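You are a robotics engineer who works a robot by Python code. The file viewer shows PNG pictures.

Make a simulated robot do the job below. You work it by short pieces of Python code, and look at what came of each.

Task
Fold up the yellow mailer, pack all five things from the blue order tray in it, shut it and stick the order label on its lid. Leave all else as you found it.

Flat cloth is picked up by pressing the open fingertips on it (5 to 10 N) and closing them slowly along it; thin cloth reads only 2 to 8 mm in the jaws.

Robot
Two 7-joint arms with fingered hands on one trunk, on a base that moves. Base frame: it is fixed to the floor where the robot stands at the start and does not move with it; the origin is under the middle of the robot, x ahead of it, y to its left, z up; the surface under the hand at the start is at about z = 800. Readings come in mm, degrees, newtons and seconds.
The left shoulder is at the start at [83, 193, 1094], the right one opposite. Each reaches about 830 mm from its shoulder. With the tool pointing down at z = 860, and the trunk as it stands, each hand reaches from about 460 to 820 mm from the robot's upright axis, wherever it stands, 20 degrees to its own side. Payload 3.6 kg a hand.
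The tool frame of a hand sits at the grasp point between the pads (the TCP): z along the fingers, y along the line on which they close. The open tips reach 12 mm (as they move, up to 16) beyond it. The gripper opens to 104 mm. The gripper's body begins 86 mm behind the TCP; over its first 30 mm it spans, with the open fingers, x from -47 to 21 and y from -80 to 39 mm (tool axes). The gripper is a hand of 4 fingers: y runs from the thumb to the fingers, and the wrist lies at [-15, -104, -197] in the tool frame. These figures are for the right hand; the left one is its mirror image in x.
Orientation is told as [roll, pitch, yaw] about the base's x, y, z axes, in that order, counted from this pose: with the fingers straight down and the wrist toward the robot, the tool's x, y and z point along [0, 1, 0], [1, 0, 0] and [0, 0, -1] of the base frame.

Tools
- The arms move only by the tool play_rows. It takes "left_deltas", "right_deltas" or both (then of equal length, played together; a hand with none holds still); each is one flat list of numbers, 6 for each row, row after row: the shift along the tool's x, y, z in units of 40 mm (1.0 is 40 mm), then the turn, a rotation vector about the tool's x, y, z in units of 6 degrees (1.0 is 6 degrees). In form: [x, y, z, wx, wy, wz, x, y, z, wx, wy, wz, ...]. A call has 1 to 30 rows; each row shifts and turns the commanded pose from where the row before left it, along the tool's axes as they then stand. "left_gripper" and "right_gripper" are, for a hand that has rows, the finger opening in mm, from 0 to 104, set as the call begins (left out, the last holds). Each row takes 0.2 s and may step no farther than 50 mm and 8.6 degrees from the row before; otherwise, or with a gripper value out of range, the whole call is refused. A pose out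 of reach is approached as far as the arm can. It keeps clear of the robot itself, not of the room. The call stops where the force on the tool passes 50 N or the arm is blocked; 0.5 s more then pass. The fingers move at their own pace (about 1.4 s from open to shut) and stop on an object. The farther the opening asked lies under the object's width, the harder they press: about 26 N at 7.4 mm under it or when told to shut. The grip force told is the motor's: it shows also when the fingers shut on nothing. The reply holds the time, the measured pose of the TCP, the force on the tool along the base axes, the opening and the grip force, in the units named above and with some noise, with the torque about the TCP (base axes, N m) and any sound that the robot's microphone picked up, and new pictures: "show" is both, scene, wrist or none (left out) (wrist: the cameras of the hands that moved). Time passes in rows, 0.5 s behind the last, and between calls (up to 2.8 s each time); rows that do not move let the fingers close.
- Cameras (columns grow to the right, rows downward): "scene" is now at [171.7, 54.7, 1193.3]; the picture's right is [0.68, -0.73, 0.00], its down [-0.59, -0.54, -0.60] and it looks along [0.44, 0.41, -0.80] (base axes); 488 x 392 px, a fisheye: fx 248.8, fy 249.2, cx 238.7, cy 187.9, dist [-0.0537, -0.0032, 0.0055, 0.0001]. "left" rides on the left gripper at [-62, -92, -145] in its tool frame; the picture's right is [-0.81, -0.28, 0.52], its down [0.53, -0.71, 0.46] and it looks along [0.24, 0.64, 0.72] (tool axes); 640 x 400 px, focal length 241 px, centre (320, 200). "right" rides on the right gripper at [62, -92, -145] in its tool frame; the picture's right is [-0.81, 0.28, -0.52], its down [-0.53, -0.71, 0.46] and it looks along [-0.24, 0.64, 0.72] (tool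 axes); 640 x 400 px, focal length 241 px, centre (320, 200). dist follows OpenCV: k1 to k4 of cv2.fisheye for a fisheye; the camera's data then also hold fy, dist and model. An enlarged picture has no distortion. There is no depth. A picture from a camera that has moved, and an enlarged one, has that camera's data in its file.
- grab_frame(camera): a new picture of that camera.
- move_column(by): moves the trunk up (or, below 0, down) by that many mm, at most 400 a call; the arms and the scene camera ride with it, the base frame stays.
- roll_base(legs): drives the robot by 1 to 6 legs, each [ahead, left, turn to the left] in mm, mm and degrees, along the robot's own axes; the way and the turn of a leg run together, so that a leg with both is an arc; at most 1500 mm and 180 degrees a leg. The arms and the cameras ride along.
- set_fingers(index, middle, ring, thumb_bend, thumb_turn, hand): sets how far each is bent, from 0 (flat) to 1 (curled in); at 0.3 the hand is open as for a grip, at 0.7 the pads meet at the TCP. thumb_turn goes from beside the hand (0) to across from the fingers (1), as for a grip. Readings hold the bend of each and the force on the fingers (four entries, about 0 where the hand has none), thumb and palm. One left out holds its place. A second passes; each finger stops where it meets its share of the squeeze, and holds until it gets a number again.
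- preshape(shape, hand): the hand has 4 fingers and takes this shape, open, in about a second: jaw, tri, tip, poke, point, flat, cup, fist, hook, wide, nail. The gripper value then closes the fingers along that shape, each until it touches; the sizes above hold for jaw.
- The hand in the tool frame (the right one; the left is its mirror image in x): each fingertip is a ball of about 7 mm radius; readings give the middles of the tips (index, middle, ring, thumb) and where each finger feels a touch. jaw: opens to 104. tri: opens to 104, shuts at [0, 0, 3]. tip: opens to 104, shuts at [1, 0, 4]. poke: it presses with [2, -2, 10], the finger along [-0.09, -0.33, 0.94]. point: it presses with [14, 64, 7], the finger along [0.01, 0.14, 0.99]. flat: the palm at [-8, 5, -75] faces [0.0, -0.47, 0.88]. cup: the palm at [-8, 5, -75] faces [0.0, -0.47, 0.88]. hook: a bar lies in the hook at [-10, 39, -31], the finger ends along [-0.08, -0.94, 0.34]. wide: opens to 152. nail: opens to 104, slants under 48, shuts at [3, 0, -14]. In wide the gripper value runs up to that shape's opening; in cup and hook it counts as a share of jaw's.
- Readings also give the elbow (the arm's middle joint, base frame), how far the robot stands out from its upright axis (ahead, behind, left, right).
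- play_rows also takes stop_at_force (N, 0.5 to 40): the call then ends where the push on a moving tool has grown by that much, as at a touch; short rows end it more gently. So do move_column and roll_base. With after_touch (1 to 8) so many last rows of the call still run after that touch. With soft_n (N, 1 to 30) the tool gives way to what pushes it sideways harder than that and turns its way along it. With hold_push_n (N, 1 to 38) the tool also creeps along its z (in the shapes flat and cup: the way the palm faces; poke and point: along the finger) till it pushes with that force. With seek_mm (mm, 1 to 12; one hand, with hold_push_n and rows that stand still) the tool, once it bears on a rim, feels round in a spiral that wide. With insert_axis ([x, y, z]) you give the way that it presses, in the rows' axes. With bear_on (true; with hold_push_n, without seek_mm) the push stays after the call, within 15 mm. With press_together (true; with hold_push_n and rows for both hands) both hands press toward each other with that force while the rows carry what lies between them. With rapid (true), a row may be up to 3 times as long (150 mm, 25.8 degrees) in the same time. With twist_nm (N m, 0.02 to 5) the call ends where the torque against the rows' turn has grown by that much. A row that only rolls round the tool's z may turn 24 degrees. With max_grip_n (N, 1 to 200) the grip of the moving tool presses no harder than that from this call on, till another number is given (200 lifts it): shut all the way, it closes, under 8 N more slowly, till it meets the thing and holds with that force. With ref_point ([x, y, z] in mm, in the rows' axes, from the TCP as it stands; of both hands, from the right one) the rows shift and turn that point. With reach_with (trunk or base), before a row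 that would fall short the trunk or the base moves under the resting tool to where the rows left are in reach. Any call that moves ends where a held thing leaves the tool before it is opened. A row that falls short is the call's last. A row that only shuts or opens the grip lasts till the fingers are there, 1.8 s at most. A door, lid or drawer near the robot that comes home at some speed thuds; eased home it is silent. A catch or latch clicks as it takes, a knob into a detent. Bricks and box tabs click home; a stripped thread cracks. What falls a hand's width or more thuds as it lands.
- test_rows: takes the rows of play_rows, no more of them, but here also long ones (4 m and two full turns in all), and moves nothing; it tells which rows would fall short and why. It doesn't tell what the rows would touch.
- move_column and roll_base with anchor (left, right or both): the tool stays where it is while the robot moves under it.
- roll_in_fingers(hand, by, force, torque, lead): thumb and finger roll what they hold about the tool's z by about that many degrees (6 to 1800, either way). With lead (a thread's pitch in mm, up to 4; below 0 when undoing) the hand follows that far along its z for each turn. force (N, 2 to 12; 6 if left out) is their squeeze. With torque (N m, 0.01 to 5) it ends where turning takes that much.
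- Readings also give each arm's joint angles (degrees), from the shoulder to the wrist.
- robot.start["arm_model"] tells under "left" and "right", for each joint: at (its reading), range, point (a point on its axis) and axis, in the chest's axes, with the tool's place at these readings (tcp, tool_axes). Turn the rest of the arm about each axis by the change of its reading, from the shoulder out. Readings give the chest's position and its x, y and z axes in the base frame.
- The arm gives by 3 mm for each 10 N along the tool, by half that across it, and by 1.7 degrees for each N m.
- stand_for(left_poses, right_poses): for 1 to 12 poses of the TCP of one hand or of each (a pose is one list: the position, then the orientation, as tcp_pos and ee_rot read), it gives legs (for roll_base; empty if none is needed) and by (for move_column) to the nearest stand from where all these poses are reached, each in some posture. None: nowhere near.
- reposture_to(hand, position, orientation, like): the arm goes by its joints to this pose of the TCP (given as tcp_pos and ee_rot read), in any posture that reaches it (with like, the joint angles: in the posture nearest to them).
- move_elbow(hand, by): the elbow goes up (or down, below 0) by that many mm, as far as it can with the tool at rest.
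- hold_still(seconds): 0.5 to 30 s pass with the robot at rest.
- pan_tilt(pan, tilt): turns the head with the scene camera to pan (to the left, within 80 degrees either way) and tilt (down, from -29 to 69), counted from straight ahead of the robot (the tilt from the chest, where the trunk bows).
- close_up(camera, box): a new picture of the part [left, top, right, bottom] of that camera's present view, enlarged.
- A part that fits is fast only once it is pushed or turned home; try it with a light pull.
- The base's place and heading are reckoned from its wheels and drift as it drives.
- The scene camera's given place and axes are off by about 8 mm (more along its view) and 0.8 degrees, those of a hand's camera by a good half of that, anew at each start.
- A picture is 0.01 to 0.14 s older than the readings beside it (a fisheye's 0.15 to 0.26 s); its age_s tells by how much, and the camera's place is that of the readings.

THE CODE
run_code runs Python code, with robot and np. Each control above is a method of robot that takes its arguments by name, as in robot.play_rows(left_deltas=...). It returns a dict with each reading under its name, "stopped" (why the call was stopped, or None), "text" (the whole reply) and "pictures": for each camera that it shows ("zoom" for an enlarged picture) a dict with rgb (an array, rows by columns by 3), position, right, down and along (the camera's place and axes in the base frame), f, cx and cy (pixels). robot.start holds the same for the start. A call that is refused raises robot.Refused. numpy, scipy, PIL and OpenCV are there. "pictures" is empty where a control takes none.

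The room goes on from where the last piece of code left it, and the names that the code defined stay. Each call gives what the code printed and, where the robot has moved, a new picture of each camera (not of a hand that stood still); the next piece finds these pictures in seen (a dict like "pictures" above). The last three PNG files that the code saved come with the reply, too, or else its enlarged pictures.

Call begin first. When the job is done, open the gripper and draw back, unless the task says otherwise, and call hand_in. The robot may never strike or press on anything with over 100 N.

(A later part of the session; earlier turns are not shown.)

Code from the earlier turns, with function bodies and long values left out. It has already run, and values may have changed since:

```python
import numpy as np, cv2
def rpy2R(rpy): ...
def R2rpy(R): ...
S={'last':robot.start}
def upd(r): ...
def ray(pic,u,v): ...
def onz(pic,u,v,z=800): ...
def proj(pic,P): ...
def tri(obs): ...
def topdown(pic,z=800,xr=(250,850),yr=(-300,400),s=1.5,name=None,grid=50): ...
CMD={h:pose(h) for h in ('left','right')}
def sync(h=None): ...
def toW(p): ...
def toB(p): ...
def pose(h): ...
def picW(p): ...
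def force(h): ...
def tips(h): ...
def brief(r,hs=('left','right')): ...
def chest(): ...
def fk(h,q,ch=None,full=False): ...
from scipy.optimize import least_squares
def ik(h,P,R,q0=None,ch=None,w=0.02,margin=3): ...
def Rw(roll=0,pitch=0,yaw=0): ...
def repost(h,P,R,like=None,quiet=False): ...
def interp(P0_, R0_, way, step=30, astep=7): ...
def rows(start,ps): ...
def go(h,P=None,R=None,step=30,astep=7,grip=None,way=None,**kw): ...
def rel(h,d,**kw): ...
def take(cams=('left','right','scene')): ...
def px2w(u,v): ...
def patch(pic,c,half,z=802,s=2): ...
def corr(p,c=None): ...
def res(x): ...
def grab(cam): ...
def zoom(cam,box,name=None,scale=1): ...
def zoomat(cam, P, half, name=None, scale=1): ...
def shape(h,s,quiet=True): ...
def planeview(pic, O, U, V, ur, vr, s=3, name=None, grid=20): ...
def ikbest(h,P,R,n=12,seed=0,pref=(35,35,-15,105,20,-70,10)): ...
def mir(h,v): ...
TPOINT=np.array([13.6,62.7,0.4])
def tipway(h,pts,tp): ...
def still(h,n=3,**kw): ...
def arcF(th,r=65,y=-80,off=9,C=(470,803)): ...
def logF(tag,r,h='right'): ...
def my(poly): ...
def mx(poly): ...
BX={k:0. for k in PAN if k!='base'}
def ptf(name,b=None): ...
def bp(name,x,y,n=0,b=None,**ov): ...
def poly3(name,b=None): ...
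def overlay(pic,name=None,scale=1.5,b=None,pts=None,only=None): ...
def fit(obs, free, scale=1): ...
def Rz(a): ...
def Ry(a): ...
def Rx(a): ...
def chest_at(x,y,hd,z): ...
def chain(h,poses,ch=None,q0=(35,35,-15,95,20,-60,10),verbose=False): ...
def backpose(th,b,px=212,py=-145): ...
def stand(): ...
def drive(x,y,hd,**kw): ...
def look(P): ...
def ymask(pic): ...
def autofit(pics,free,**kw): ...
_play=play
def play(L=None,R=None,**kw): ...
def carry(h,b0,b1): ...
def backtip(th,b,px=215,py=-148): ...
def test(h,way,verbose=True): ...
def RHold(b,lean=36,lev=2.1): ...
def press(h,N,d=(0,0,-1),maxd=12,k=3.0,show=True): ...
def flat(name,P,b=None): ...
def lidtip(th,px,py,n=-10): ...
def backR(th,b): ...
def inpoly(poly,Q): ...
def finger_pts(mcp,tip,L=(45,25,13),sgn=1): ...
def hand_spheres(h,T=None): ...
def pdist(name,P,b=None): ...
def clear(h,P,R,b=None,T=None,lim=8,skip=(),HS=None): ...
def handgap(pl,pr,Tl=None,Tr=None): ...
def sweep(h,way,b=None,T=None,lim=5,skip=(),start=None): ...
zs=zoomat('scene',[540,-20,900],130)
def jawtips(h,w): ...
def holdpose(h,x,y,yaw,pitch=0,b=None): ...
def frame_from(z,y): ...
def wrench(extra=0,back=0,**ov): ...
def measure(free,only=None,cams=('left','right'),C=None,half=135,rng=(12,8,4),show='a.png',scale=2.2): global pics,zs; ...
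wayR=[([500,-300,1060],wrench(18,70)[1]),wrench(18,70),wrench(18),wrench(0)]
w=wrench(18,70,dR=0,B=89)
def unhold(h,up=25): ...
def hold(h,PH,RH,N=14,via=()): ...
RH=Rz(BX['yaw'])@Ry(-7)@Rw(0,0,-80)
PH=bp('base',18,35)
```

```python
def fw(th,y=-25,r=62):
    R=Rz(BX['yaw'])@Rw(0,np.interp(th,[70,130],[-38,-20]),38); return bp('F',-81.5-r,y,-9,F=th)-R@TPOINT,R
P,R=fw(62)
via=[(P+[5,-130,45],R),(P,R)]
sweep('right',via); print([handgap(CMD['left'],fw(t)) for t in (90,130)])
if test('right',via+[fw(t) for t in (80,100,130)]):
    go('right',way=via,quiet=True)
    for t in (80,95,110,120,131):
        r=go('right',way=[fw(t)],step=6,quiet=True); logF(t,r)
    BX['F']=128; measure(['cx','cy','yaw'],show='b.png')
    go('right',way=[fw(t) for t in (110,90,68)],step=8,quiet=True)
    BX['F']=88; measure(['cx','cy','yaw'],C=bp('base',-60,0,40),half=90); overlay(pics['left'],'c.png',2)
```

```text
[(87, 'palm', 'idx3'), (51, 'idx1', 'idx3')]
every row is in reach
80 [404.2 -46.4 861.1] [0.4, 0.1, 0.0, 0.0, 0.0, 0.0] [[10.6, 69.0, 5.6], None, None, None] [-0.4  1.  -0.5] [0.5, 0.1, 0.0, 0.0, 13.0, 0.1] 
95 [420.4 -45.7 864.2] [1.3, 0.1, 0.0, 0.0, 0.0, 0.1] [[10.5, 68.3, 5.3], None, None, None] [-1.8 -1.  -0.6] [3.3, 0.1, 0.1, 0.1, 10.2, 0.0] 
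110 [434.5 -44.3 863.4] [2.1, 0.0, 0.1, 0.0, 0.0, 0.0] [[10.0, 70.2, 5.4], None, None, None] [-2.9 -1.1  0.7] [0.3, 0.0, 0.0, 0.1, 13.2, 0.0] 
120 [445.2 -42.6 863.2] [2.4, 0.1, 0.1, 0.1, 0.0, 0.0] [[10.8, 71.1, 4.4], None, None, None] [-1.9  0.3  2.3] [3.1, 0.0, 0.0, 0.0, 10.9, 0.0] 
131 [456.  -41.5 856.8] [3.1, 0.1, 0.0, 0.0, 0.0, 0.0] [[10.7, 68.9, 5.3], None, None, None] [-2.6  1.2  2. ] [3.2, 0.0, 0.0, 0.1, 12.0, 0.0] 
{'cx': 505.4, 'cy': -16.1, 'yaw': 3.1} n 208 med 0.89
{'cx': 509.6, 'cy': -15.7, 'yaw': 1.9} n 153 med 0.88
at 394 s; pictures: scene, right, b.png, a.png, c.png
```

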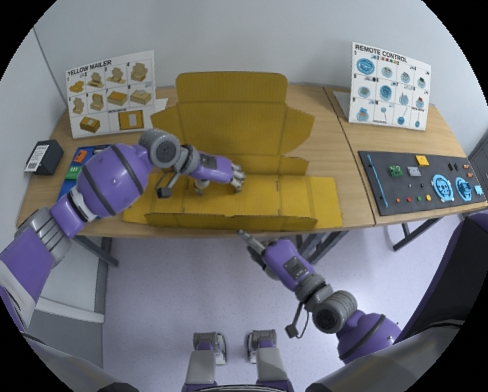

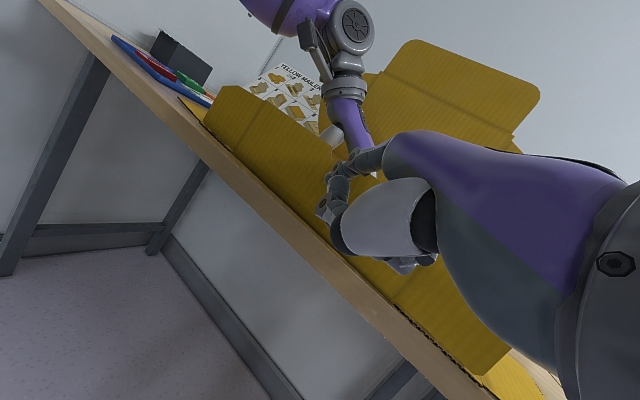

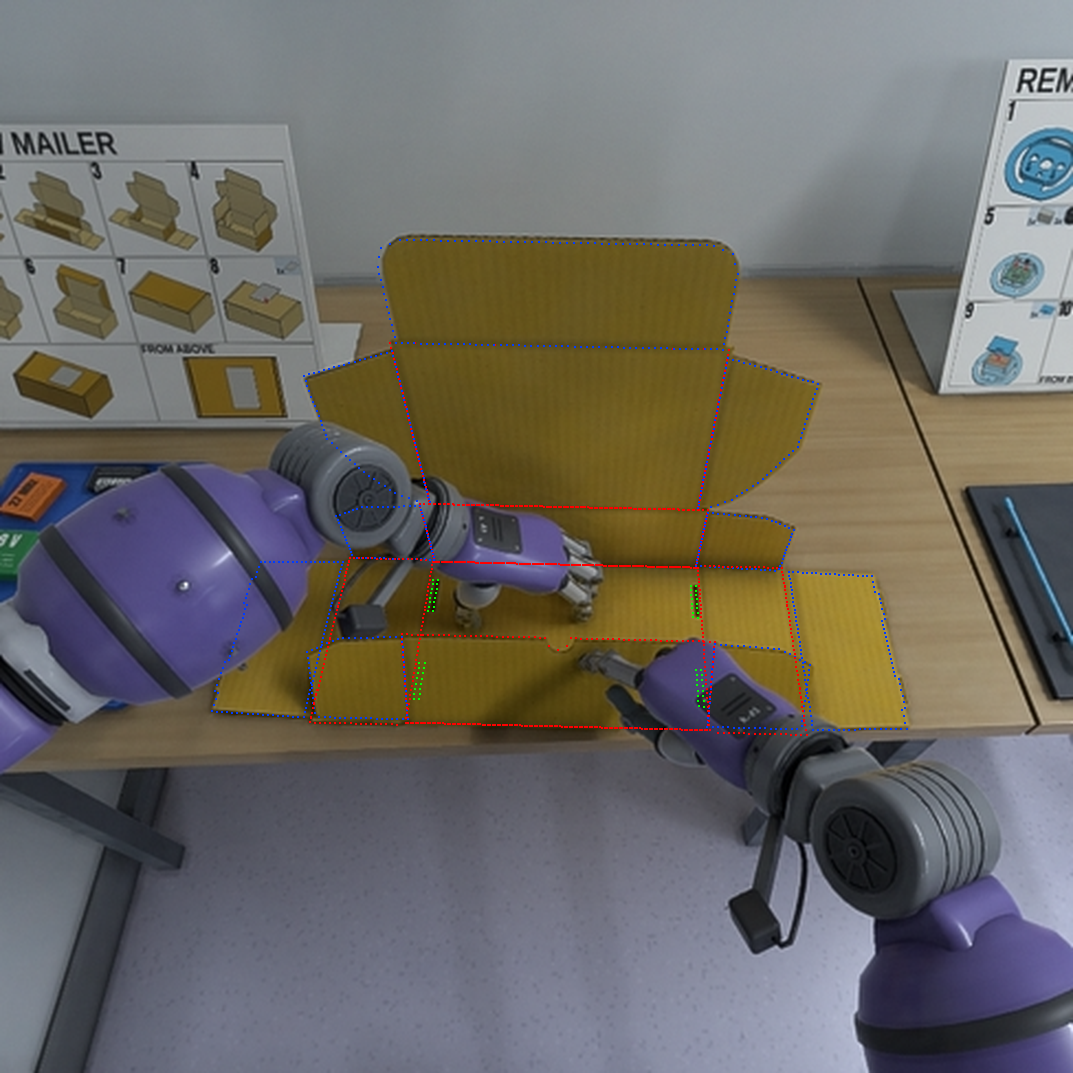

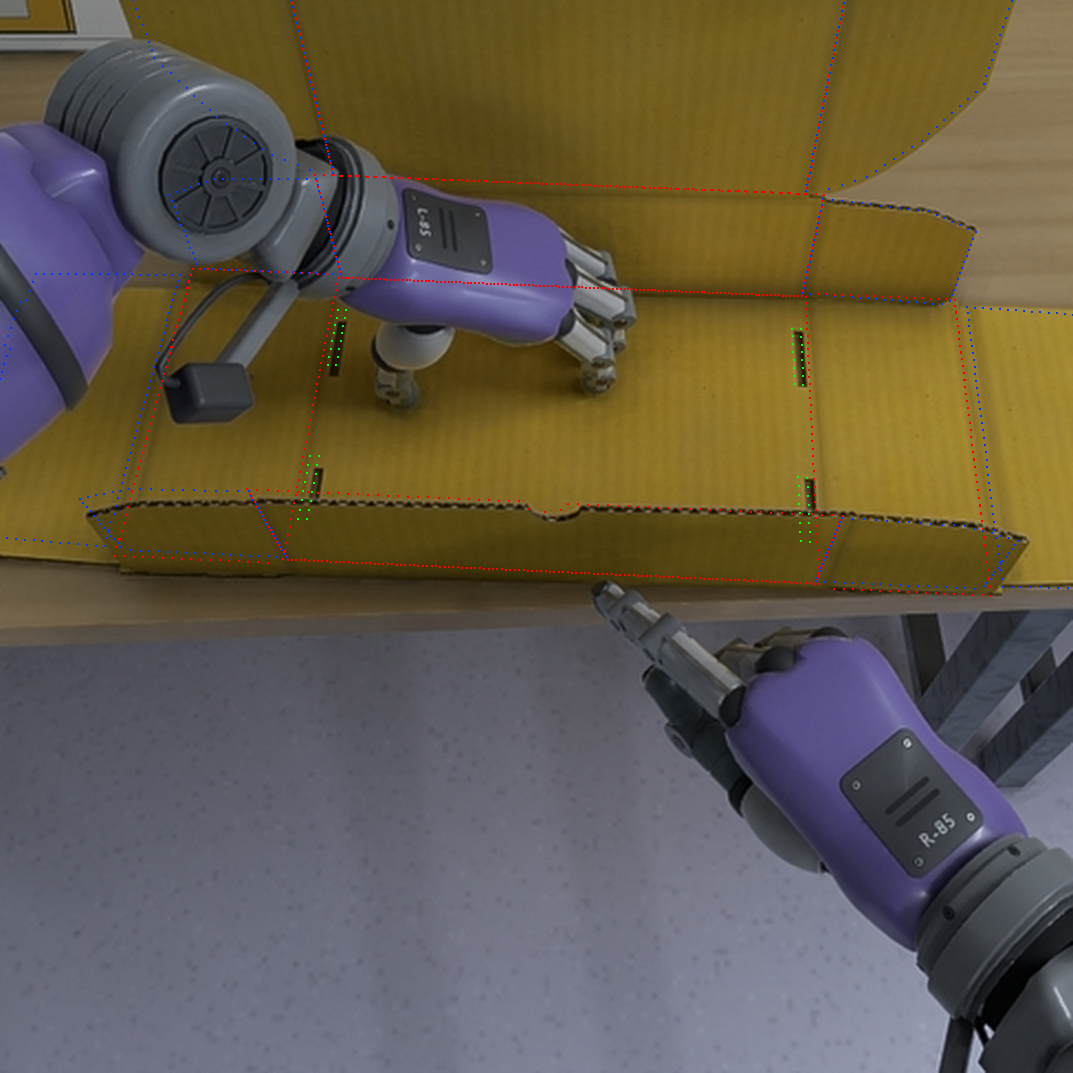

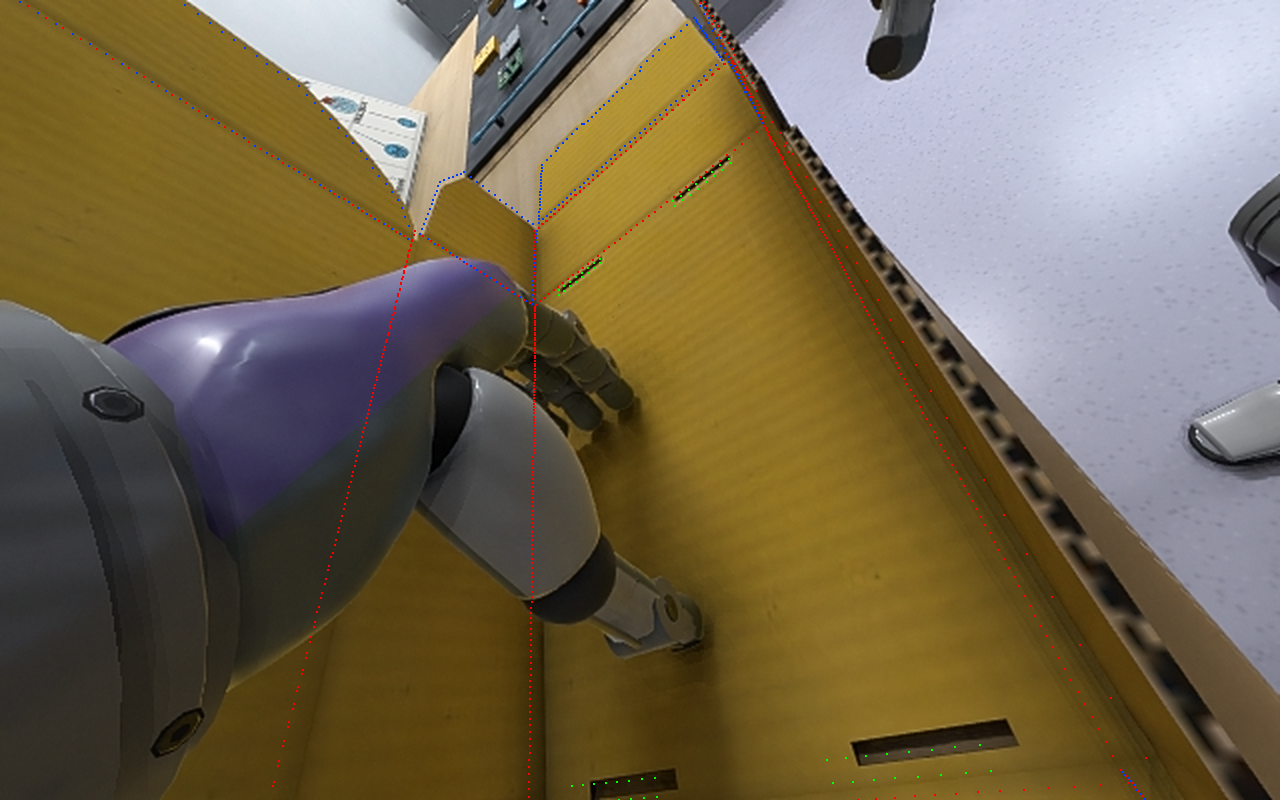

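```python
def slotfit(pics,apply=True,rad=9):
    obs=[]
    for pic in pics:
        for sx in (1,-1):
            for sy in (1,-1):
                Rb,tb=ptf('base'); C=bp('base',sx*43.5,sy*119.5,1)
                cs=np.array([C+Rb@[a,b,0] for a in(-17-rad,17+rad) for b in(-2-rad,2+rad)]); H,W=pic['rgb'].shape[:2]
                if (((cs-pic['position'])@pic['along'])<20).any(): continue
                uv=proj(pic,cs)
                if uv.min()<0 or uv[:,0].max()>W or uv[:,1].max()>H: continue
                im=np.array(planeview(pic,C,-Rb[:,1],-Rb[:,0],(-2-rad,2+rad),(-17-rad,17+rad),s=4,grid=0)).astype(float)
                g=im[...,0]+im[...,1]-1.5*im[...,2]; m=(g<0.55*np.median(g)).astype(np.uint8)
                n,lab,st,ce=cv2.connectedComponentsWithStats(m)
                for i in range(1,n):
                    x,y,w,h,a=st[i]
                    if 30<h/4<38 and 2<w/4<9 and x>0 and y>0 and x+w<m.shape[1] and y+h<m.shape[0]:
                        obs.append(((sx*43.5,sy*119.5),C-Rb[:,1]*(ce[i][0]/4-2-rad)-Rb[:,0]*((y+h/2)/4-17-rad)))
    if len(set(o[0] for o in obs))<2: print('slotfit: too few',len(obs)); return
    def f(x): return np.concatenate([(Rz(x[2])@[*a,0])[:2]+x[:2]-p[:2] for a,p in obs])
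    s=least_squares(f,[BX['cx'],BX['cy'],BX['yaw']],loss='soft_l1'); print('slotfit',s.x,'n',len(obs),'max',np.abs(s.fun).max().round(1))
    if apply: BX.update(cx=s.x[0],cy=s.x[1],yaw=s.x[2])
BX.update(cx=505.4,cy=-16.1,yaw=3.1,F=89)
slotfit([zs,pics['left']])
def sgn(h): return 1 if h=='left' else -1
def Rh(h,pit,yawin,roll=0): return Rz(BX['yaw'])@Rw(-sgn(h)*roll,pit,-sgn(h)*yawin)   # yawin>0: pointing toward the other hand's side
def earpose(h,fb,e,w=62,z=34,n=-9):
    nm='e'+fb+h[0].upper(); sx=1 if fb=='B' else -1
    yw=np.interp(e,[0,45,90,130],[92,85,72,62]) if fb=='B' else np.interp(e,[0,45,90,130],[35,50,72,85])
    R=Rh(h,-26,yw); return bp(nm,sx*(81.5+z),sgn(h)*(123+w),n,**{nm:e})-R@mir(h,TPOINT),R
for e in (0,20,45,70,90,110,128):
    P,R=earpose('right','B',e); print(e,clear('right',P,R,b=dict(BX,eBR=e),lim=8),handgap(CMD['left'],(P,R)))
P,R=earpose('right','B',-12)
viaB=[([400,-260,900],Rh('right',-30,45)),([520,-340,880],Rh('right',-26,70)),(P+[0,-45,15],R),(P,R)]
sweep('right',viaB); test('right',viaB+[earpose('right','B',e) for e in (30,60,90,128)])
```

```text
slotfit [504.9 -17.5   3.2] n 4 max 1.1
0 eBR/idx2 0, eBR/idx3 0, eBR/idx1 5 (164, 'ring2', 'idx3')
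20 eBR/idx3 0, eBR/idx2 2 (160, 'idx2', 'idx3')
45 eBR/idx3 1, eBR/idx2 4 (143, 'idx2', 'idx3')
70 eBR/idx3 1, eBR/idx2 6 (121, 'idx2', 'idx3')
90 eBR/idx3 1, eBR/idx2 6 (100, 'idx2', 'idx3')
110 eBR/idx3 1, eBR/idx2 7 (79, 'idx2', 'idx3')
128 eBR/idx3 1, eBR/idx2 7 (61, 'idx2', 'idx3')
right hand would fall short: row 3, 4 (row 3: the arm is stretched; short by 43.0 mm and 7.0 degrees; another posture of the arm reaches the last pose; with reach_with the robot looks for a place from which the rows are in reach)
at 394 s; pictures: scene
```

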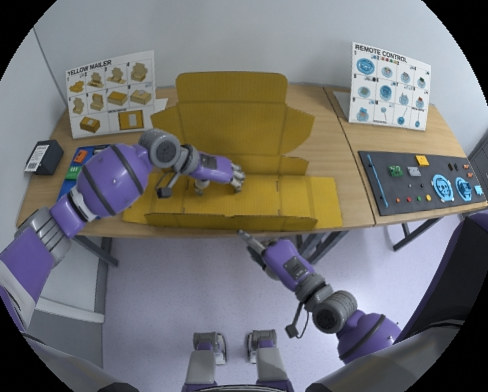

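```python
def earpose(h,fb,e,w=62,z=34,n=-9):
    nm='e'+fb+h[0].upper(); sx=1 if fb=='B' else -1
    yw=np.interp(e,[0,45,90,130],[68,74,70,62]) if fb=='B' else np.interp(e,[0,45,90,130],[35,50,72,85])
    R=Rh(h,-22 if fb=='B' else -26,yw); return bp(nm,sx*(81.5+z),sgn(h)*(123+w),n,**{nm:e})-R@mir(h,TPOINT),R
def foldear(h,fb,angs):
    nm='e'+fb+h[0].upper()
    for e in angs:
        r=go(h,way=[earpose(h,fb,e)],step=7,quiet=True); logF(e,r,h)
        if r['stopped'] or 'short' in r['text']: print(r['text'][-300:]); return False
    return True
P,R=earpose('right','B',-14)
viaB=[([400,-260,900],Rh('right',-30,45)),([520,-320,880],Rh('right',-22,55)),(P+[-5,-42,15],R),(P,R)]
if sweep('right',viaB,lim=3) and test('right',viaB+[earpose('right','B',e) for e in (30,60,90,128)]):
    go('right',way=viaB,quiet=True,step=20)
    if foldear('right','B',(10,30,50,70,90,110,126)):
        BX['eBR']=124; measure(['cx','cy','yaw'],show=None); slotfit([zs,pics['left']]); overlay(zs,'b.png',2.2)
        foldear('right','B',(105,85,62))
        BX['eBR']=88; zs=zoomat('scene',bp('base',40,-110,40),60); overlay(zs,'a.png',2.2); overlay(grab('right'),'c.png',2)
```

```text
every row is in reach
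10 [ 596.7 -200.2  834.6] [0.4, 0.0, 0.0, 0.0, 0.0, 0.1] [[19.8, 57.0, -26.8], None, None, None] [-0.1  0.3 -0.2] [2.7, 0.0, 0.0, 0.0, 11.4, 0.1] 
30 [ 578.8 -197.1  838.2] [4.0, 0.0, 0.0, 0.1, 0.0, 0.1] [[17.3, 62.4, 1.2], None, None, None] [ 4.  -1.2 -0.3] [5.4, 0.0, 0.0, 0.1, 10.2, 0.0] 
50 [ 559.6 -191.9  839.3] [7.3, 0.0, 0.0, 0.0, 0.0, 0.0] [[17.2, 62.2, 4.8], None, None, None] [ 4.8 -4.8  0.7] [7.7, 0.1, 0.0, 0.0, 6.9, 0.0] 
70 [ 539.3 -165.4  841.1] [1.0, 0.1, 0.0, 0.1, 0.1, 0.0] [[21.0, 72.2, 3.3], None, None, None] [-0.7 -0.8  0.1] [2.3, 0.0, 0.0, 0.1, 11.1, 0.0] 
90 [ 531.9 -148.5  837.5] [1.3, 0.1, 0.0, 0.0, 0.1, 0.1] [[18.7, 66.5, 6.0], None, None, None] [ 0.4 -1.7  0. ] [3.0, 0.0, 0.1, 0.1, 11.5, 0.2] 
110 [ 530.8 -127.   839.6] [1.0, 0.0, 0.1, 0.0, 0.0, 0.0] [[10.0, 69.0, 5.6], None, None, None] [-0.7 -1.2  0.4] [3.2, 0.0, 0.0, 0.0, 10.5, 0.0] 
126 [ 534.9 -112.1  839.5] [1.4, 0.0, 0.0, 0.0, 0.1, 0.0] [[10.9, 69.3, 5.4], None, None, None] [-0.2 -0.8 -0.3] [2.3, 0.1, 0.0, 0.0, 11.2, 0.0] 
{'cx': 494.1, 'cy': -11.1, 'yaw': -1.9} n 120 med 1.12
slotfit [496.9 -12.2  -0.9] n 2 max 1.2
105 [ 515.9 -127.5  840.6] [0.2, 0.1, 0.0, 0.1, 0.0, 0.0] None [ 0.3 -0.6  0.2] [1.6, 0.0, 0.0, 0.0, 12.2, 0.0] 
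85 [ 516.1 -150.5  840.2] [0.1, 0.0, 0.0, 0.1, 0.0, 0.0] None [-0.3  0.1 -0.2] [2.9, 0.1, 0.0, 0.0, 10.9, 0.1] 
62 [ 526.8 -173.3  840.1] [0.0, 0.1, 0.1, 0.0, 0.1, 0.0] None [-0.4 -0.2 -0.4] [1.1, 0.0, 0.1, 0.0, 12.4, 0.0]
at 414 s; pictures: scene, right, b.png, a.png, c.png
```

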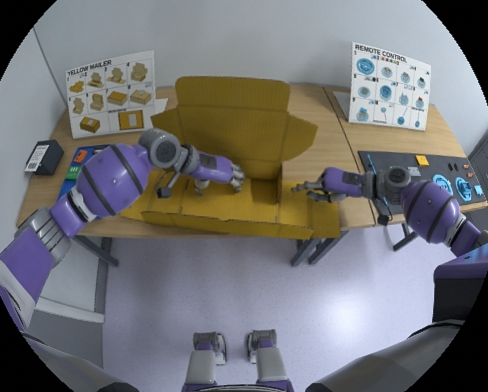

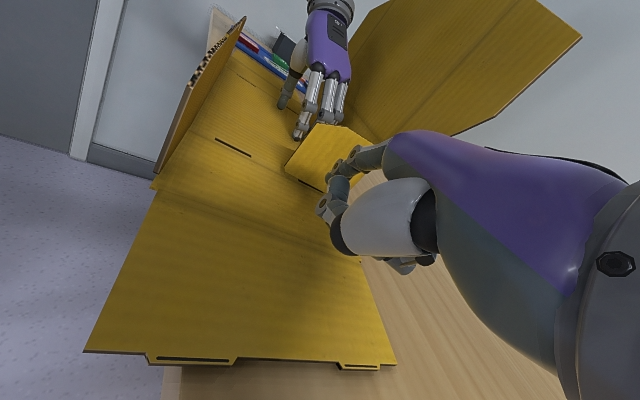

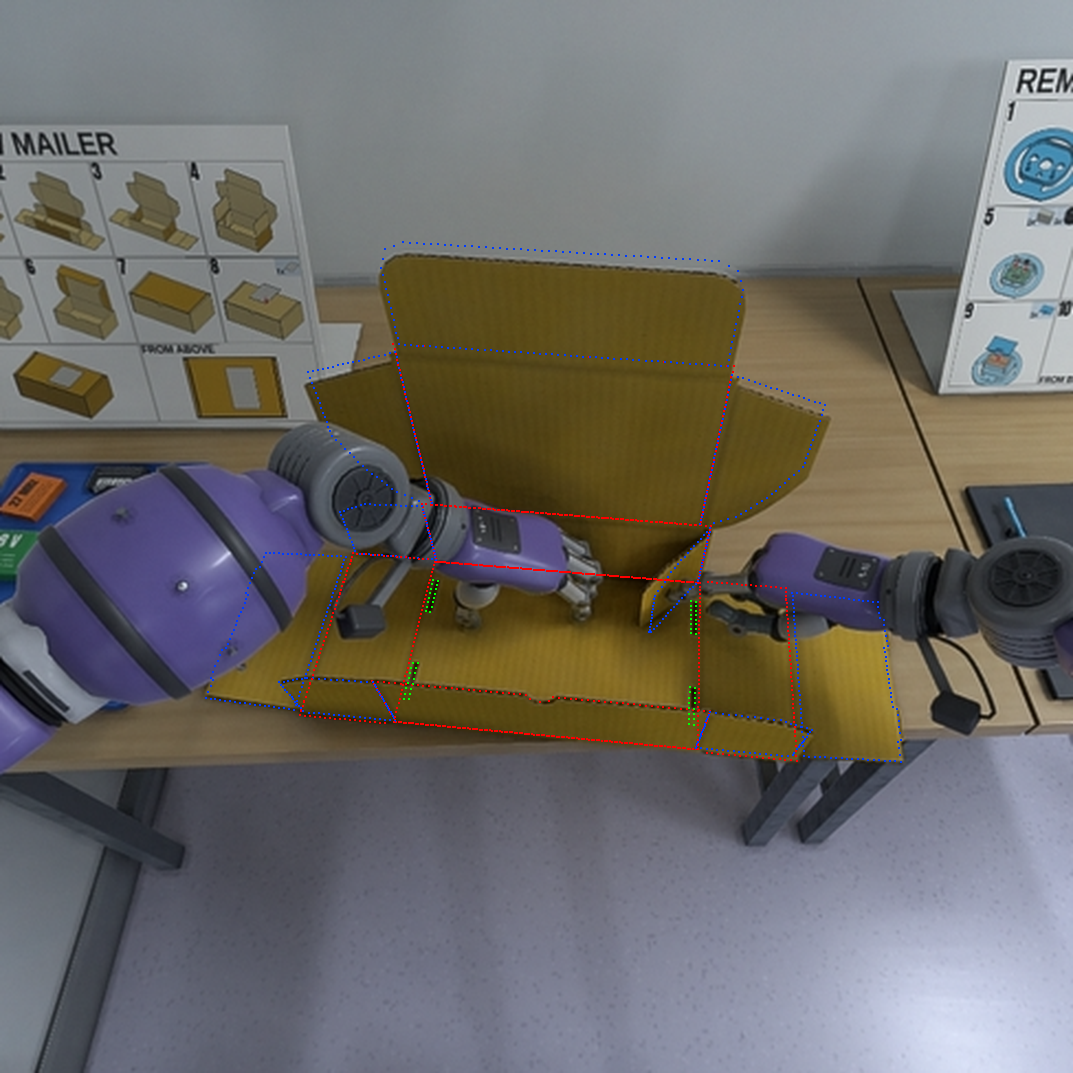

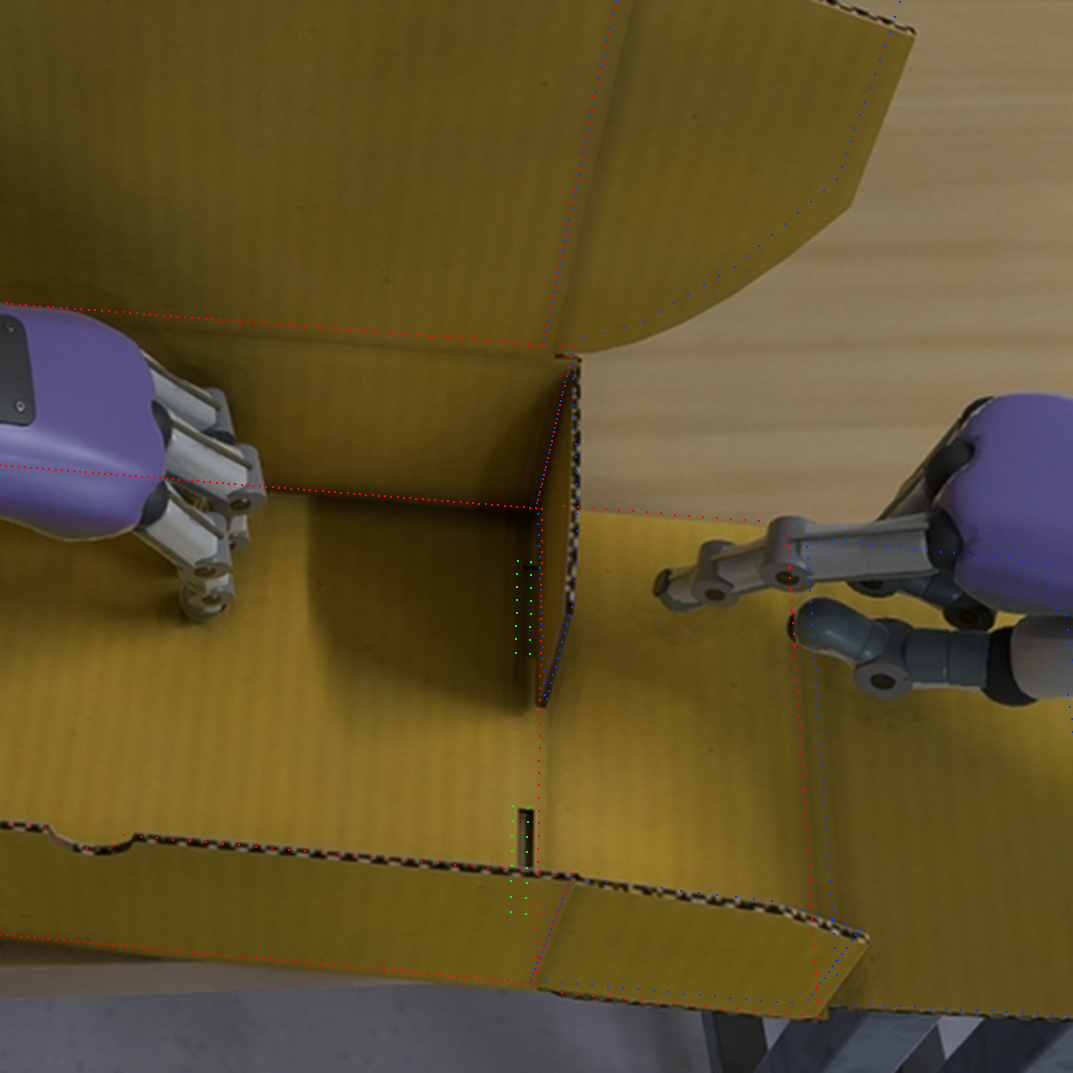

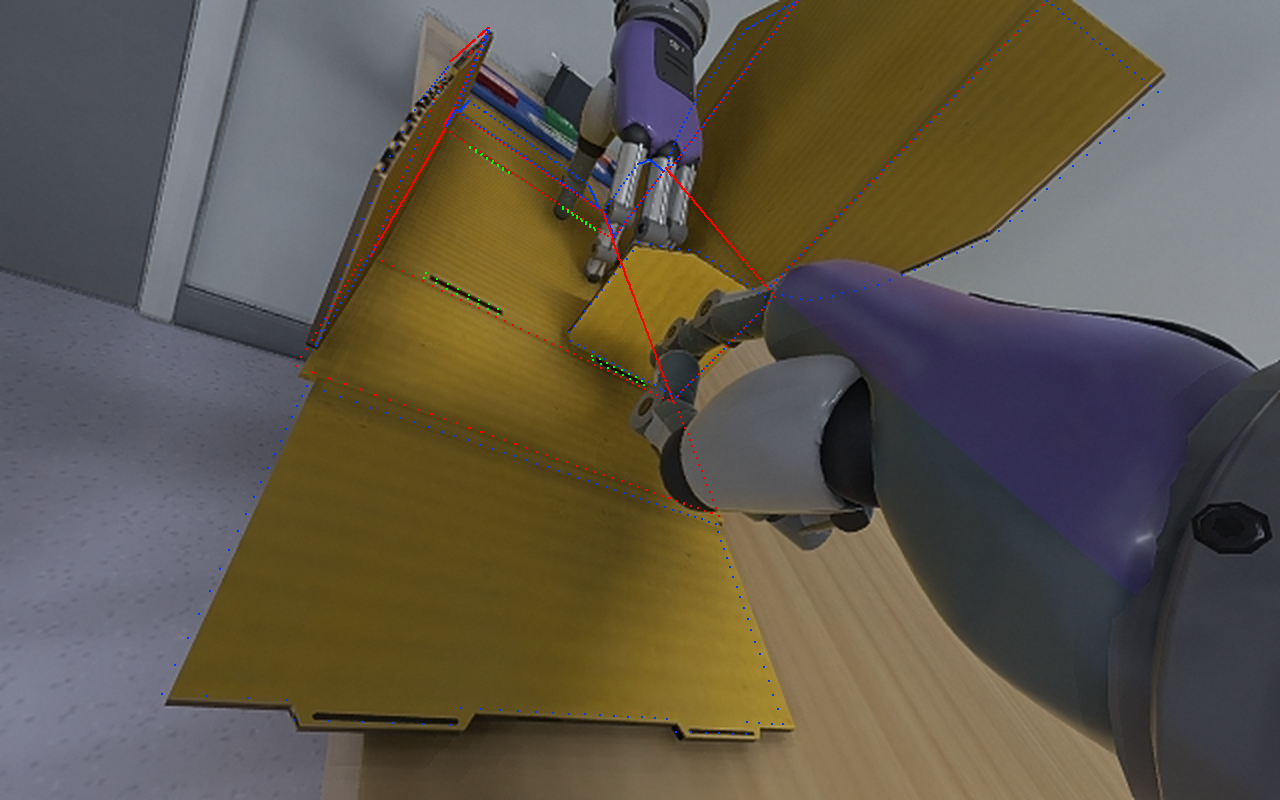

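```python
def relevel(h,deg,N=15):
    sync(h); p,R=CMD[h]; R2=R@Rx(deg)   # +deg: fingers go down, thumb goes up
    _play(**{'L' if h=='left' else 'R':[(p-[0,0,2],R2)]*2},quiet=True)
    r=still(h,6,hold_push_n=N,bear_on=True,low=True,quiet=True); print('hold',h,force(h),r[h+'_finger forces'],r[h+'_bend'])
relevel('left',1.8)
p,R=CMD['right']; go('right',way=[(p+[-5,-60,20],R),(p+[-40,-90,90],Rh('right',-26,50))],quiet=True)
BX['B']=90; measure(['cx','cy','yaw','B'],show=None); slotfit([zs,pics['left'],pics['right']]); overlay(zs,'a.png',2.2)
def earpose(h,fb,e,w=62,n=-9):
    nm='e'+fb+h[0].upper(); sx=1 if fb=='B' else -1; z=np.interp(e,[5,60,130],[21,38,42])
    yw=np.interp(e,[0,45,90,130],[68,74,70,62]) if fb=='B' else np.interp(e,[0,45,90,130],[35,50,72,85])
    R=Rh(h,-20,yw); return bp(nm,sx*(81.5+z),sgn(h)*(123+w),n,**{nm:e})-R@mir(h,TPOINT),R
for e in (0,20,45,70,90,110,128):
    P,R=earpose('right','F',e); print(e,clear('right',P,R,b=dict(BX,eFR=e),lim=8),handgap(CMD['left'],(P,R)))
P,R=earpose('right','F',-14)
viaF=[(P+[-10,-40,110],R),(P+[-10,-10,20],R),(P,R)]
sweep('right',viaF); test('right',viaF+[earpose('right','F',e) for e in (30,60,90,128)])
```

```text
hold left [-0.   1.8 14.9] [11.6, 0.0, 0.0, 0.0, 2.9, 0.0] [0.39, 0.39, 0.39, 0.4, 0.98]
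{'cx': 498.7, 'cy': -12.2, 'yaw': -1.2, 'B': 90.0} n 256 med 1.19
slotfit [497. -13.  -1.] n 3 max 0.9
0 eFR/idx3 1, eFR/idx2 3 (190, 'idx2', 'idx3')
20 eFR/idx3 1, eFR/idx2 3 (177, 'idx1', 'idx3')
45 eFR/idx3 1, eFR/idx2 4 (155, 'idx1', 'idx3')
70 eFR/idx3 1, eFR/idx2 4 (129, 'idx1', 'idx3')
90 eFR/idx3 1, eFR/idx2 4 (107, 'idx1', 'idx3')
110 eFR/idx3 1, eFR/idx2 4 (88, 'idx1', 'idx3')
128 eFR/idx3 1, eFR/idx2 4 (76, 'idx1', 'idx3')
every row is in reach
at 419 s; pictures: scene, right, a.png
```

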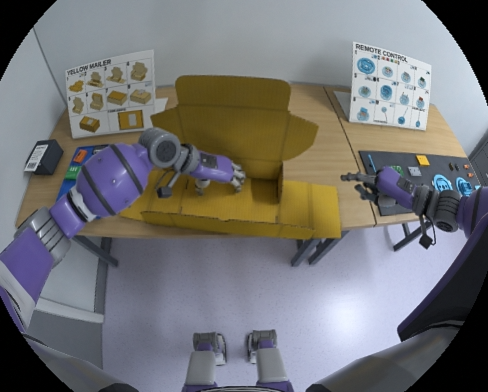

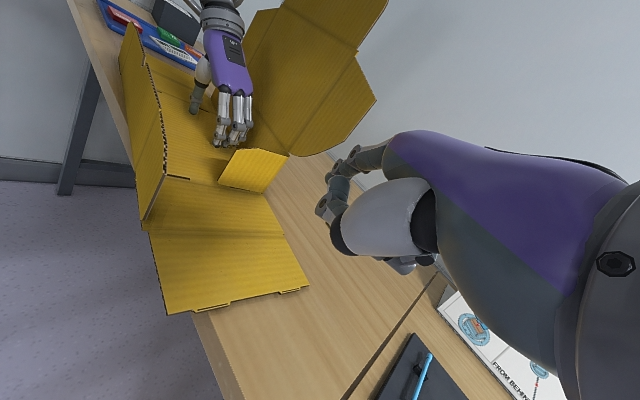

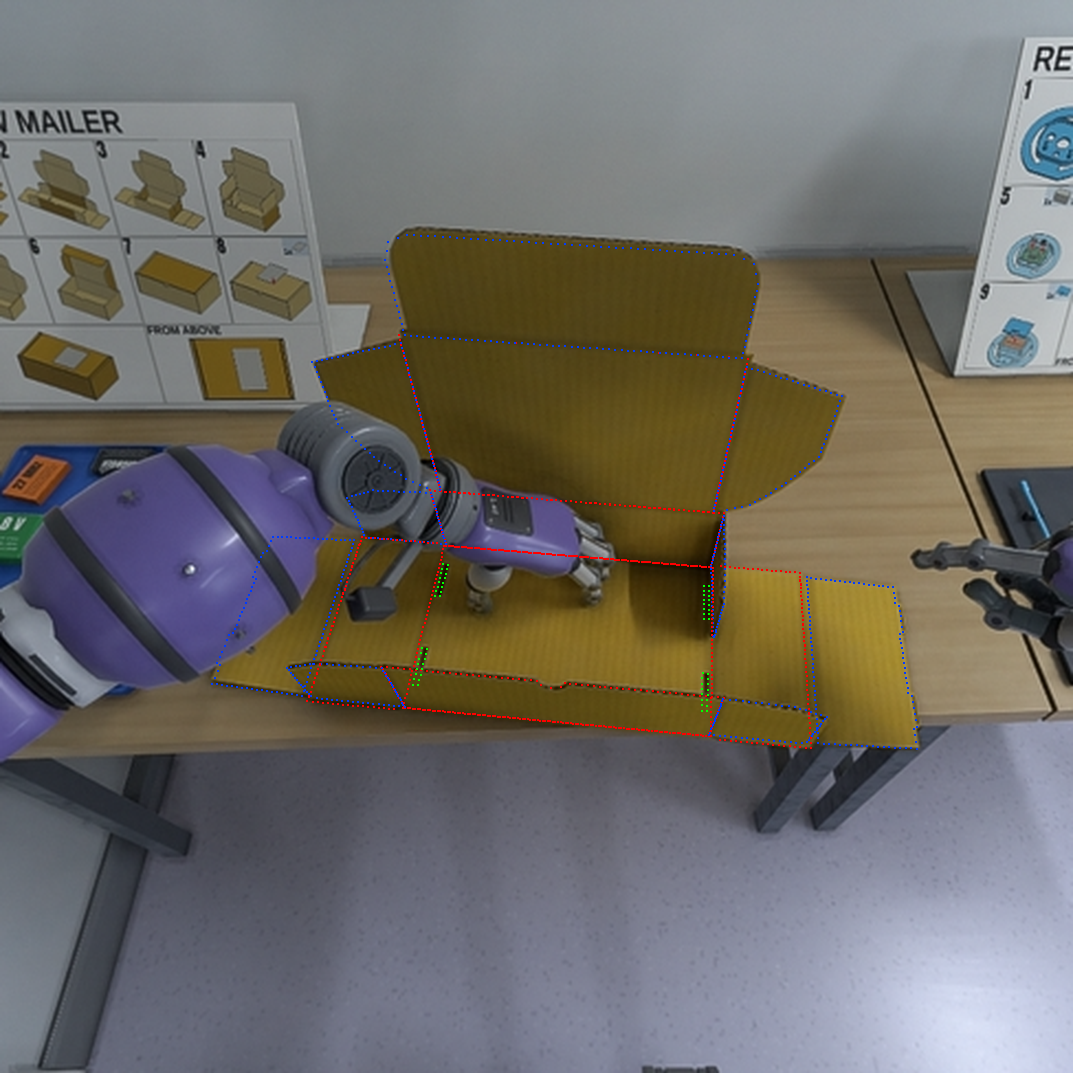

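```python
relevel('left',-0.7)
def foldear(h,fb,angs,fmax=3.5):
    for e in angs:
        r=go(h,way=[earpose(h,fb,e)],step=7,quiet=True); logF(e,r,h)
        if r['stopped'] or 'short' in r['text']: print(r['text'][-300:]); return False
        if max(r[h+'_finger forces'])>fmax: print('drag'); return False
    return True
go('right',way=viaF,quiet=True,step=20)
if foldear('right','F',(8,20,32,45,60,80,100,115,128)):
    foldear('right','F',(105,85,62)); BX['eFR']=88
zs=zoomat('scene',bp('base',-20,-110,40),65); overlay(zs,'a.png',2.2); overlay(grab('right'),'c.png',2)
```

```text
hold left [ 1.7  2.2 14.8] [8.8, 0.1, 0.0, 0.0, 5.2, 0.0] [0.39, 0.39, 0.39, 0.39, 0.99]
  (resync right by 2.5 mm 0.4 deg)
8 [ 412.9 -198.   825. ] [0.5, 0.1, 0.0, 0.0, 0.0, 0.1] [[11.2, 68.8, 4.9], None, None, None] [-1.5 -0.   0.1] [8.3, 0.1, 0.0, 0.1, 6.2, 0.1] 
20 [ 427.3 -197.4  828.8] [1.0, 0.0, 0.0, 0.1, 0.0, 0.0] [[10.3, 68.6, 5.1], None, None, None] [-0.9 -0.6 -0.2] [9.8, 0.0, 0.0, 0.1, 5.9, 0.0] 
32 [ 440.2 -192.4  833. ] [0.9, 0.0, 0.0, 0.1, 0.1, 0.1] [[10.5, 70.3, 4.7], None, None, None] [-0.9  0.3 -0.8] [8.0, 0.1, 0.1, 0.0, 6.9, 0.0] 
  (resync right by 2.8 mm 0.4 deg)
45 [ 452. -187.  837.] [0.9, 0.1, 0.0, 0.1, 0.0, 0.0] [[10.1, 69.2, 4.9], None, None, None] [-0.4 -0.3 -0.5] [8.8, 0.1, 0.1, 0.0, 6.1, 0.1] 
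60 [ 460.4 -174.5  842.3] [0.6, 0.0, 0.1, 0.0, 0.0, 0.0] [[9.4, 68.9, 5.2], None, None, None] [-1.1 -0.9 -0.4] [9.4, 0.0, 0.0, 0.1, 6.1, 0.0] 
80 [ 470.8 -154.4  842.1] [0.8, 0.0, 0.0, 0.0, 0.0, 0.0] [[18.7, 67.2, 5.0], None, None, None] [ 0.4 -0.1  0.7] [8.4, 0.0, 0.1, 0.1, 6.6, 0.0] 
100 [ 475.  -134.2  843.3] [0.6, 0.0, 0.1, 0.0, 0.0, 0.0] [[18.9, 68.3, 5.1], None, None, None] [ 0.3 -1.5  1. ] [8.8, 0.0, 0.1, 0.0, 5.6, 0.0] 
115 [ 469.4 -119.   844.2] [0.8, 0.0, 0.1, 0.0, 0.0, 0.0] [[17.8, 67.6, 6.7], None, None, None] [ 0.2 -0.7  0. ] [9.2, 0.1, 0.0, 0.0, 5.5, 0.0] 
128 [ 467.3 -105.6  844. ] [0.8, 0.1, 0.0, 0.0, 0.0, 0.1] [[18.8, 68.3, 4.8], None, None, None] [ 0.6 -0.2  1. ] [9.0, 0.1, 0.1, 0.1, 5.0, 0.1] 
105 [ 474.5 -127.9  843.7] [0.4, 0.0, 0.0, 0.0, 0.1, 0.0] None [-0.2 -0.  -0.6] [9.0, 0.0, 0.0, 0.0, 5.5, 0.0] 
85 [ 471.6 -152.7  843.7] [0.0, 0.0, 0.0, 0.0, 0.1, 0.1] None [-0.8  1.  -0.4] [10.0, 0.1, 0.0, 0.0, 6.5, 0.0] 
62 [ 460.9 -174.8  840.3] [0.0, 0.1, 0.0, 0.1, 0.0, 0.0] None [-0.2 -0.3 -0.3] [9.0, 0.1, 0.1, 0.0, 5.6, 0.0]
at 440 s; pictures: scene, right, left, a.png, c.png
```

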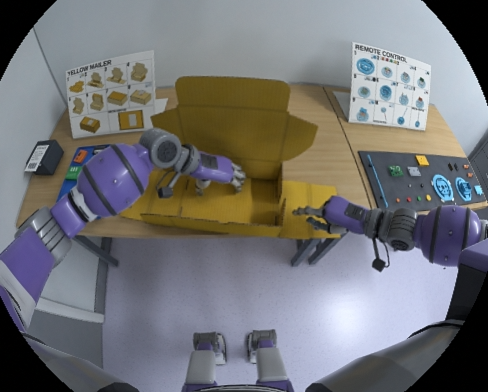

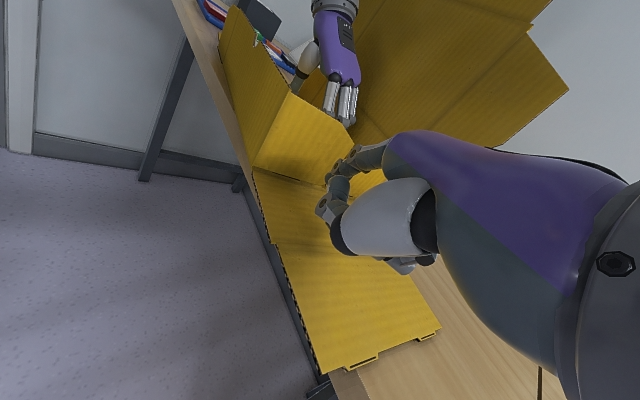

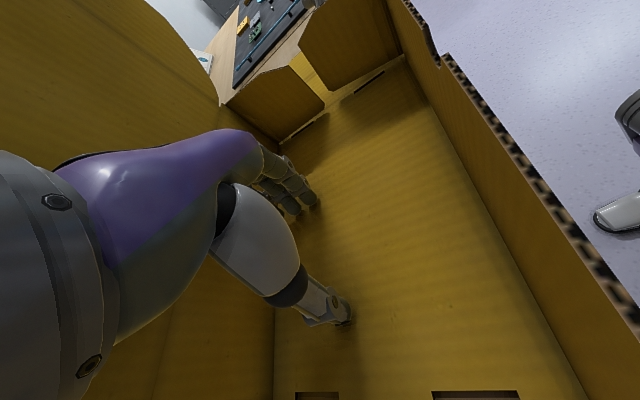

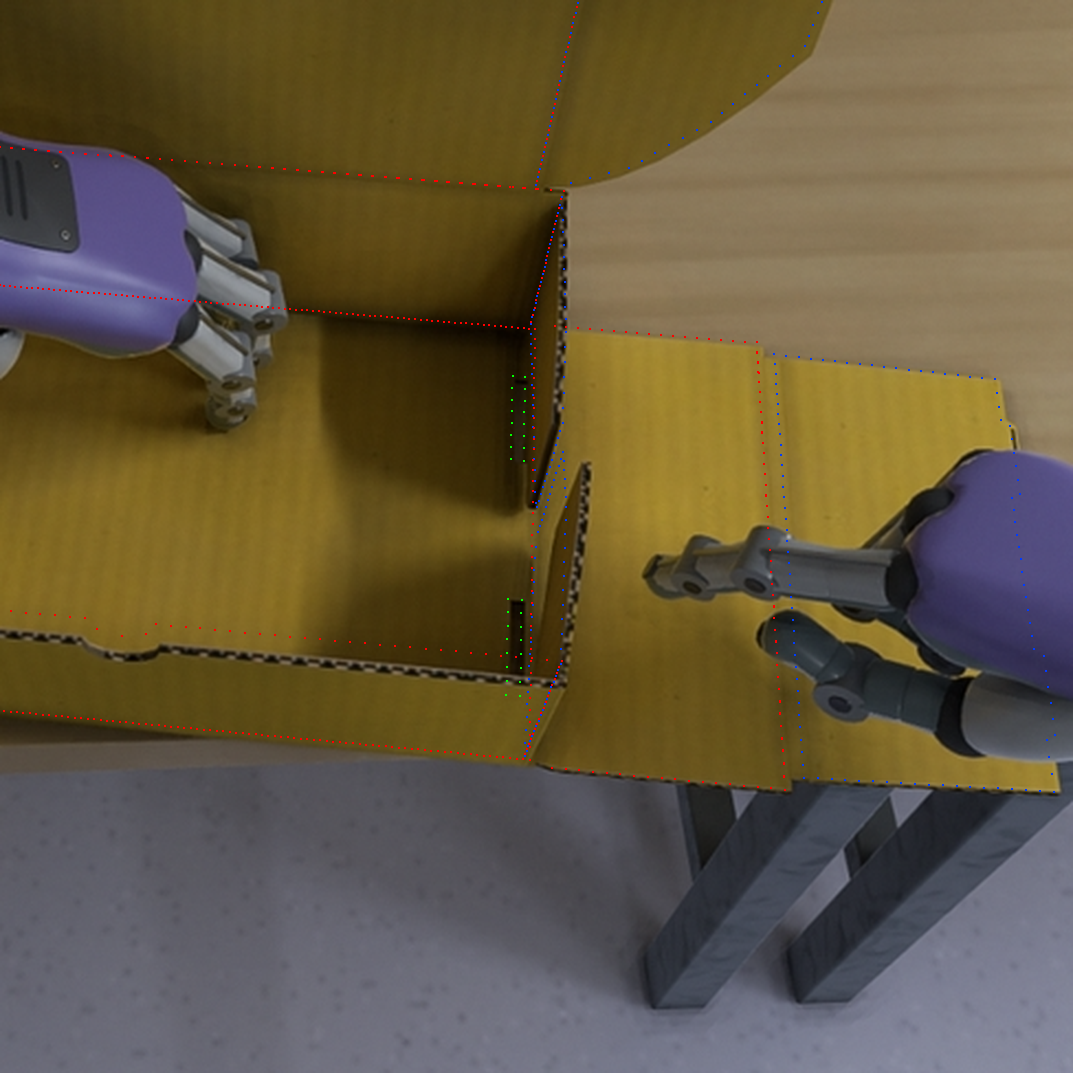

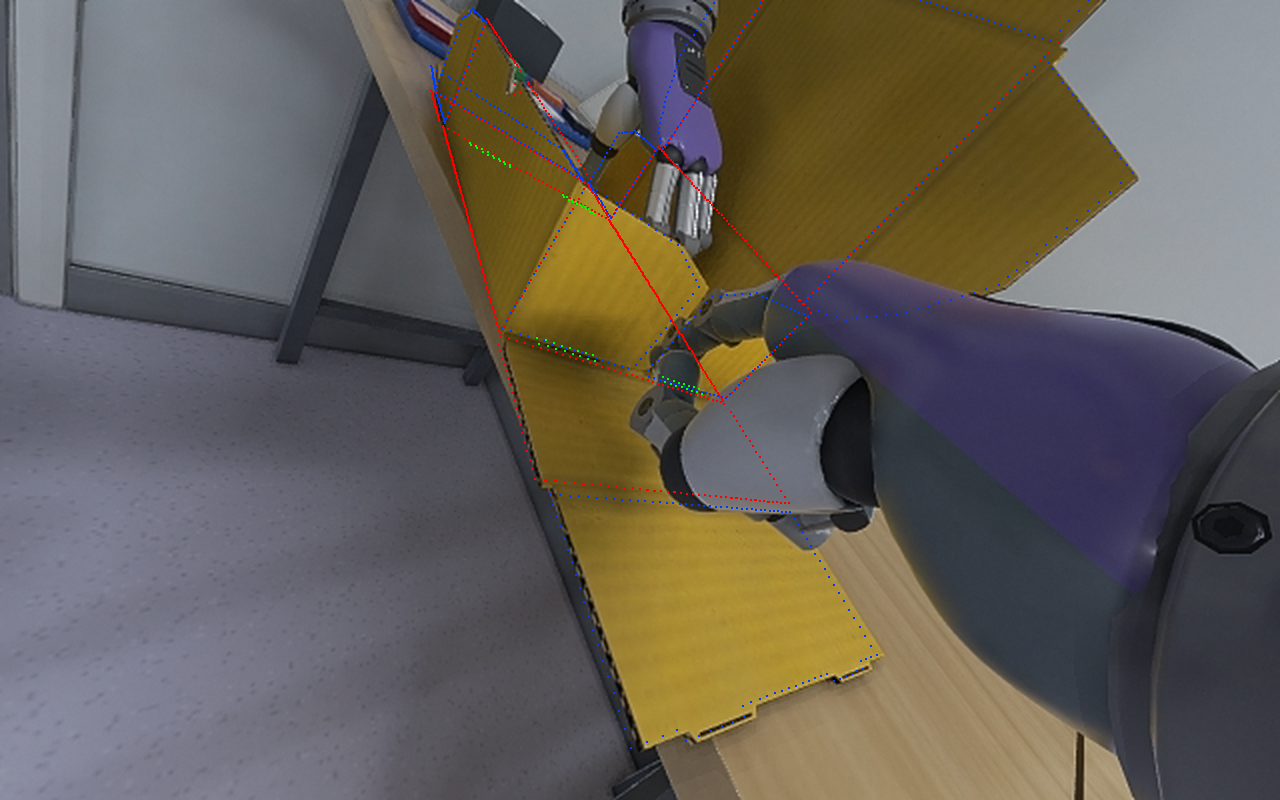

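```python
BX.update(F=84,eFR=82)
def earp2(h,fb,e,z,w=62):
    nm='e'+fb+h[0].upper(); sx=1 if fb=='B' else -1; P,R=earpose(h,fb,min(e,130))
    return bp(nm,sx*(81.5+z),sgn(h)*(123+w),-9,**{nm:e,fb:90})-R@mir(h,TPOINT),R
for e,z in ((72,52),(100,48),(120,44),(137,40),(137,39),(110,37),(85,35),(65,36)):
    r=go('right',way=[earp2('right','F',e,z)],step=7,quiet=True); logF(e,r)
p,R=CMD['right']; go('right',way=[(p+[-20,-60,30],R),(p+[-90,-80,50],Rh('right',-30,40))],quiet=True)
BX.update(F=88,eFR=88); zs=zoomat('scene',bp('base',-10,-110,40),65); overlay(zs,'a.png',2.2); overlay(grab('right'),'c.png',2)
```

```text
72 [ 467.4 -164.7  853. ] [0.1, 0.0, 0.0, 0.0, 0.0, 0.1] None [-0.7 -0.4 -0.1] [7.9, 0.1, 0.0, 0.1, 6.0, 0.1] 
100 [ 475.9 -136.1  851. ] [0.3, 0.0, 0.1, 0.0, 0.1, 0.0] [[17.9, 68.3, 4.7], None, None, None] [-0.6 -0.1 -0.7] [9.7, 0.0, 0.0, 0.1, 5.8, 0.0] 
120 [ 471.7 -115.1  845.8] [0.5, 0.0, 0.0, 0.0, 0.1, 0.1] [[17.8, 65.7, 5.3], None, None, None] [0.1 0.3 0.9] [9.7, 0.1, 0.1, 0.0, 6.0, 0.0] 
137 [462.1 -96.4 844.7] [1.0, 0.1, 0.1, 0.0, 0.0, 0.2] [[18.9, 68.5, 4.9], None, None, None] [ 0.6 -0.8 -0.3] [9.9, 0.0, 0.0, 0.0, 6.0, 0.0] 
137 [462.5 -96.6 844.2] [0.8, 0.0, 0.0, 0.1, 0.0, 0.0] [[17.7, 69.1, 4.3], None, None, None] [-0.5 -0.5  0.5] [9.5, 0.1, 0.0, 0.0, 6.9, 0.0] 
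110 [ 473.1 -122.8  839. ] [0.2, 0.0, 0.0, 0.0, 0.0, 0.0] None [ 0.6 -0.5  0.3] [7.3, 0.0, 0.1, 0.0, 6.9, 0.0] 
85 [ 473.5 -151.6  837.3] [0.0, 0.0, 0.1, 0.0, 0.0, 0.0] None [-0.2 -0.4  0.4] [9.1, 0.0, 0.1, 0.1, 5.3, 0.1] 
65 [ 464.8 -172.2  838. ] [0.0, 0.1, 0.0, 0.0, 0.1, 0.1] None [-0.3 -0.9  0.2] [8.5, 0.0, 0.0, 0.0, 5.5, 0.1]
at 451 s; pictures: scene, right, a.png, c.png
```

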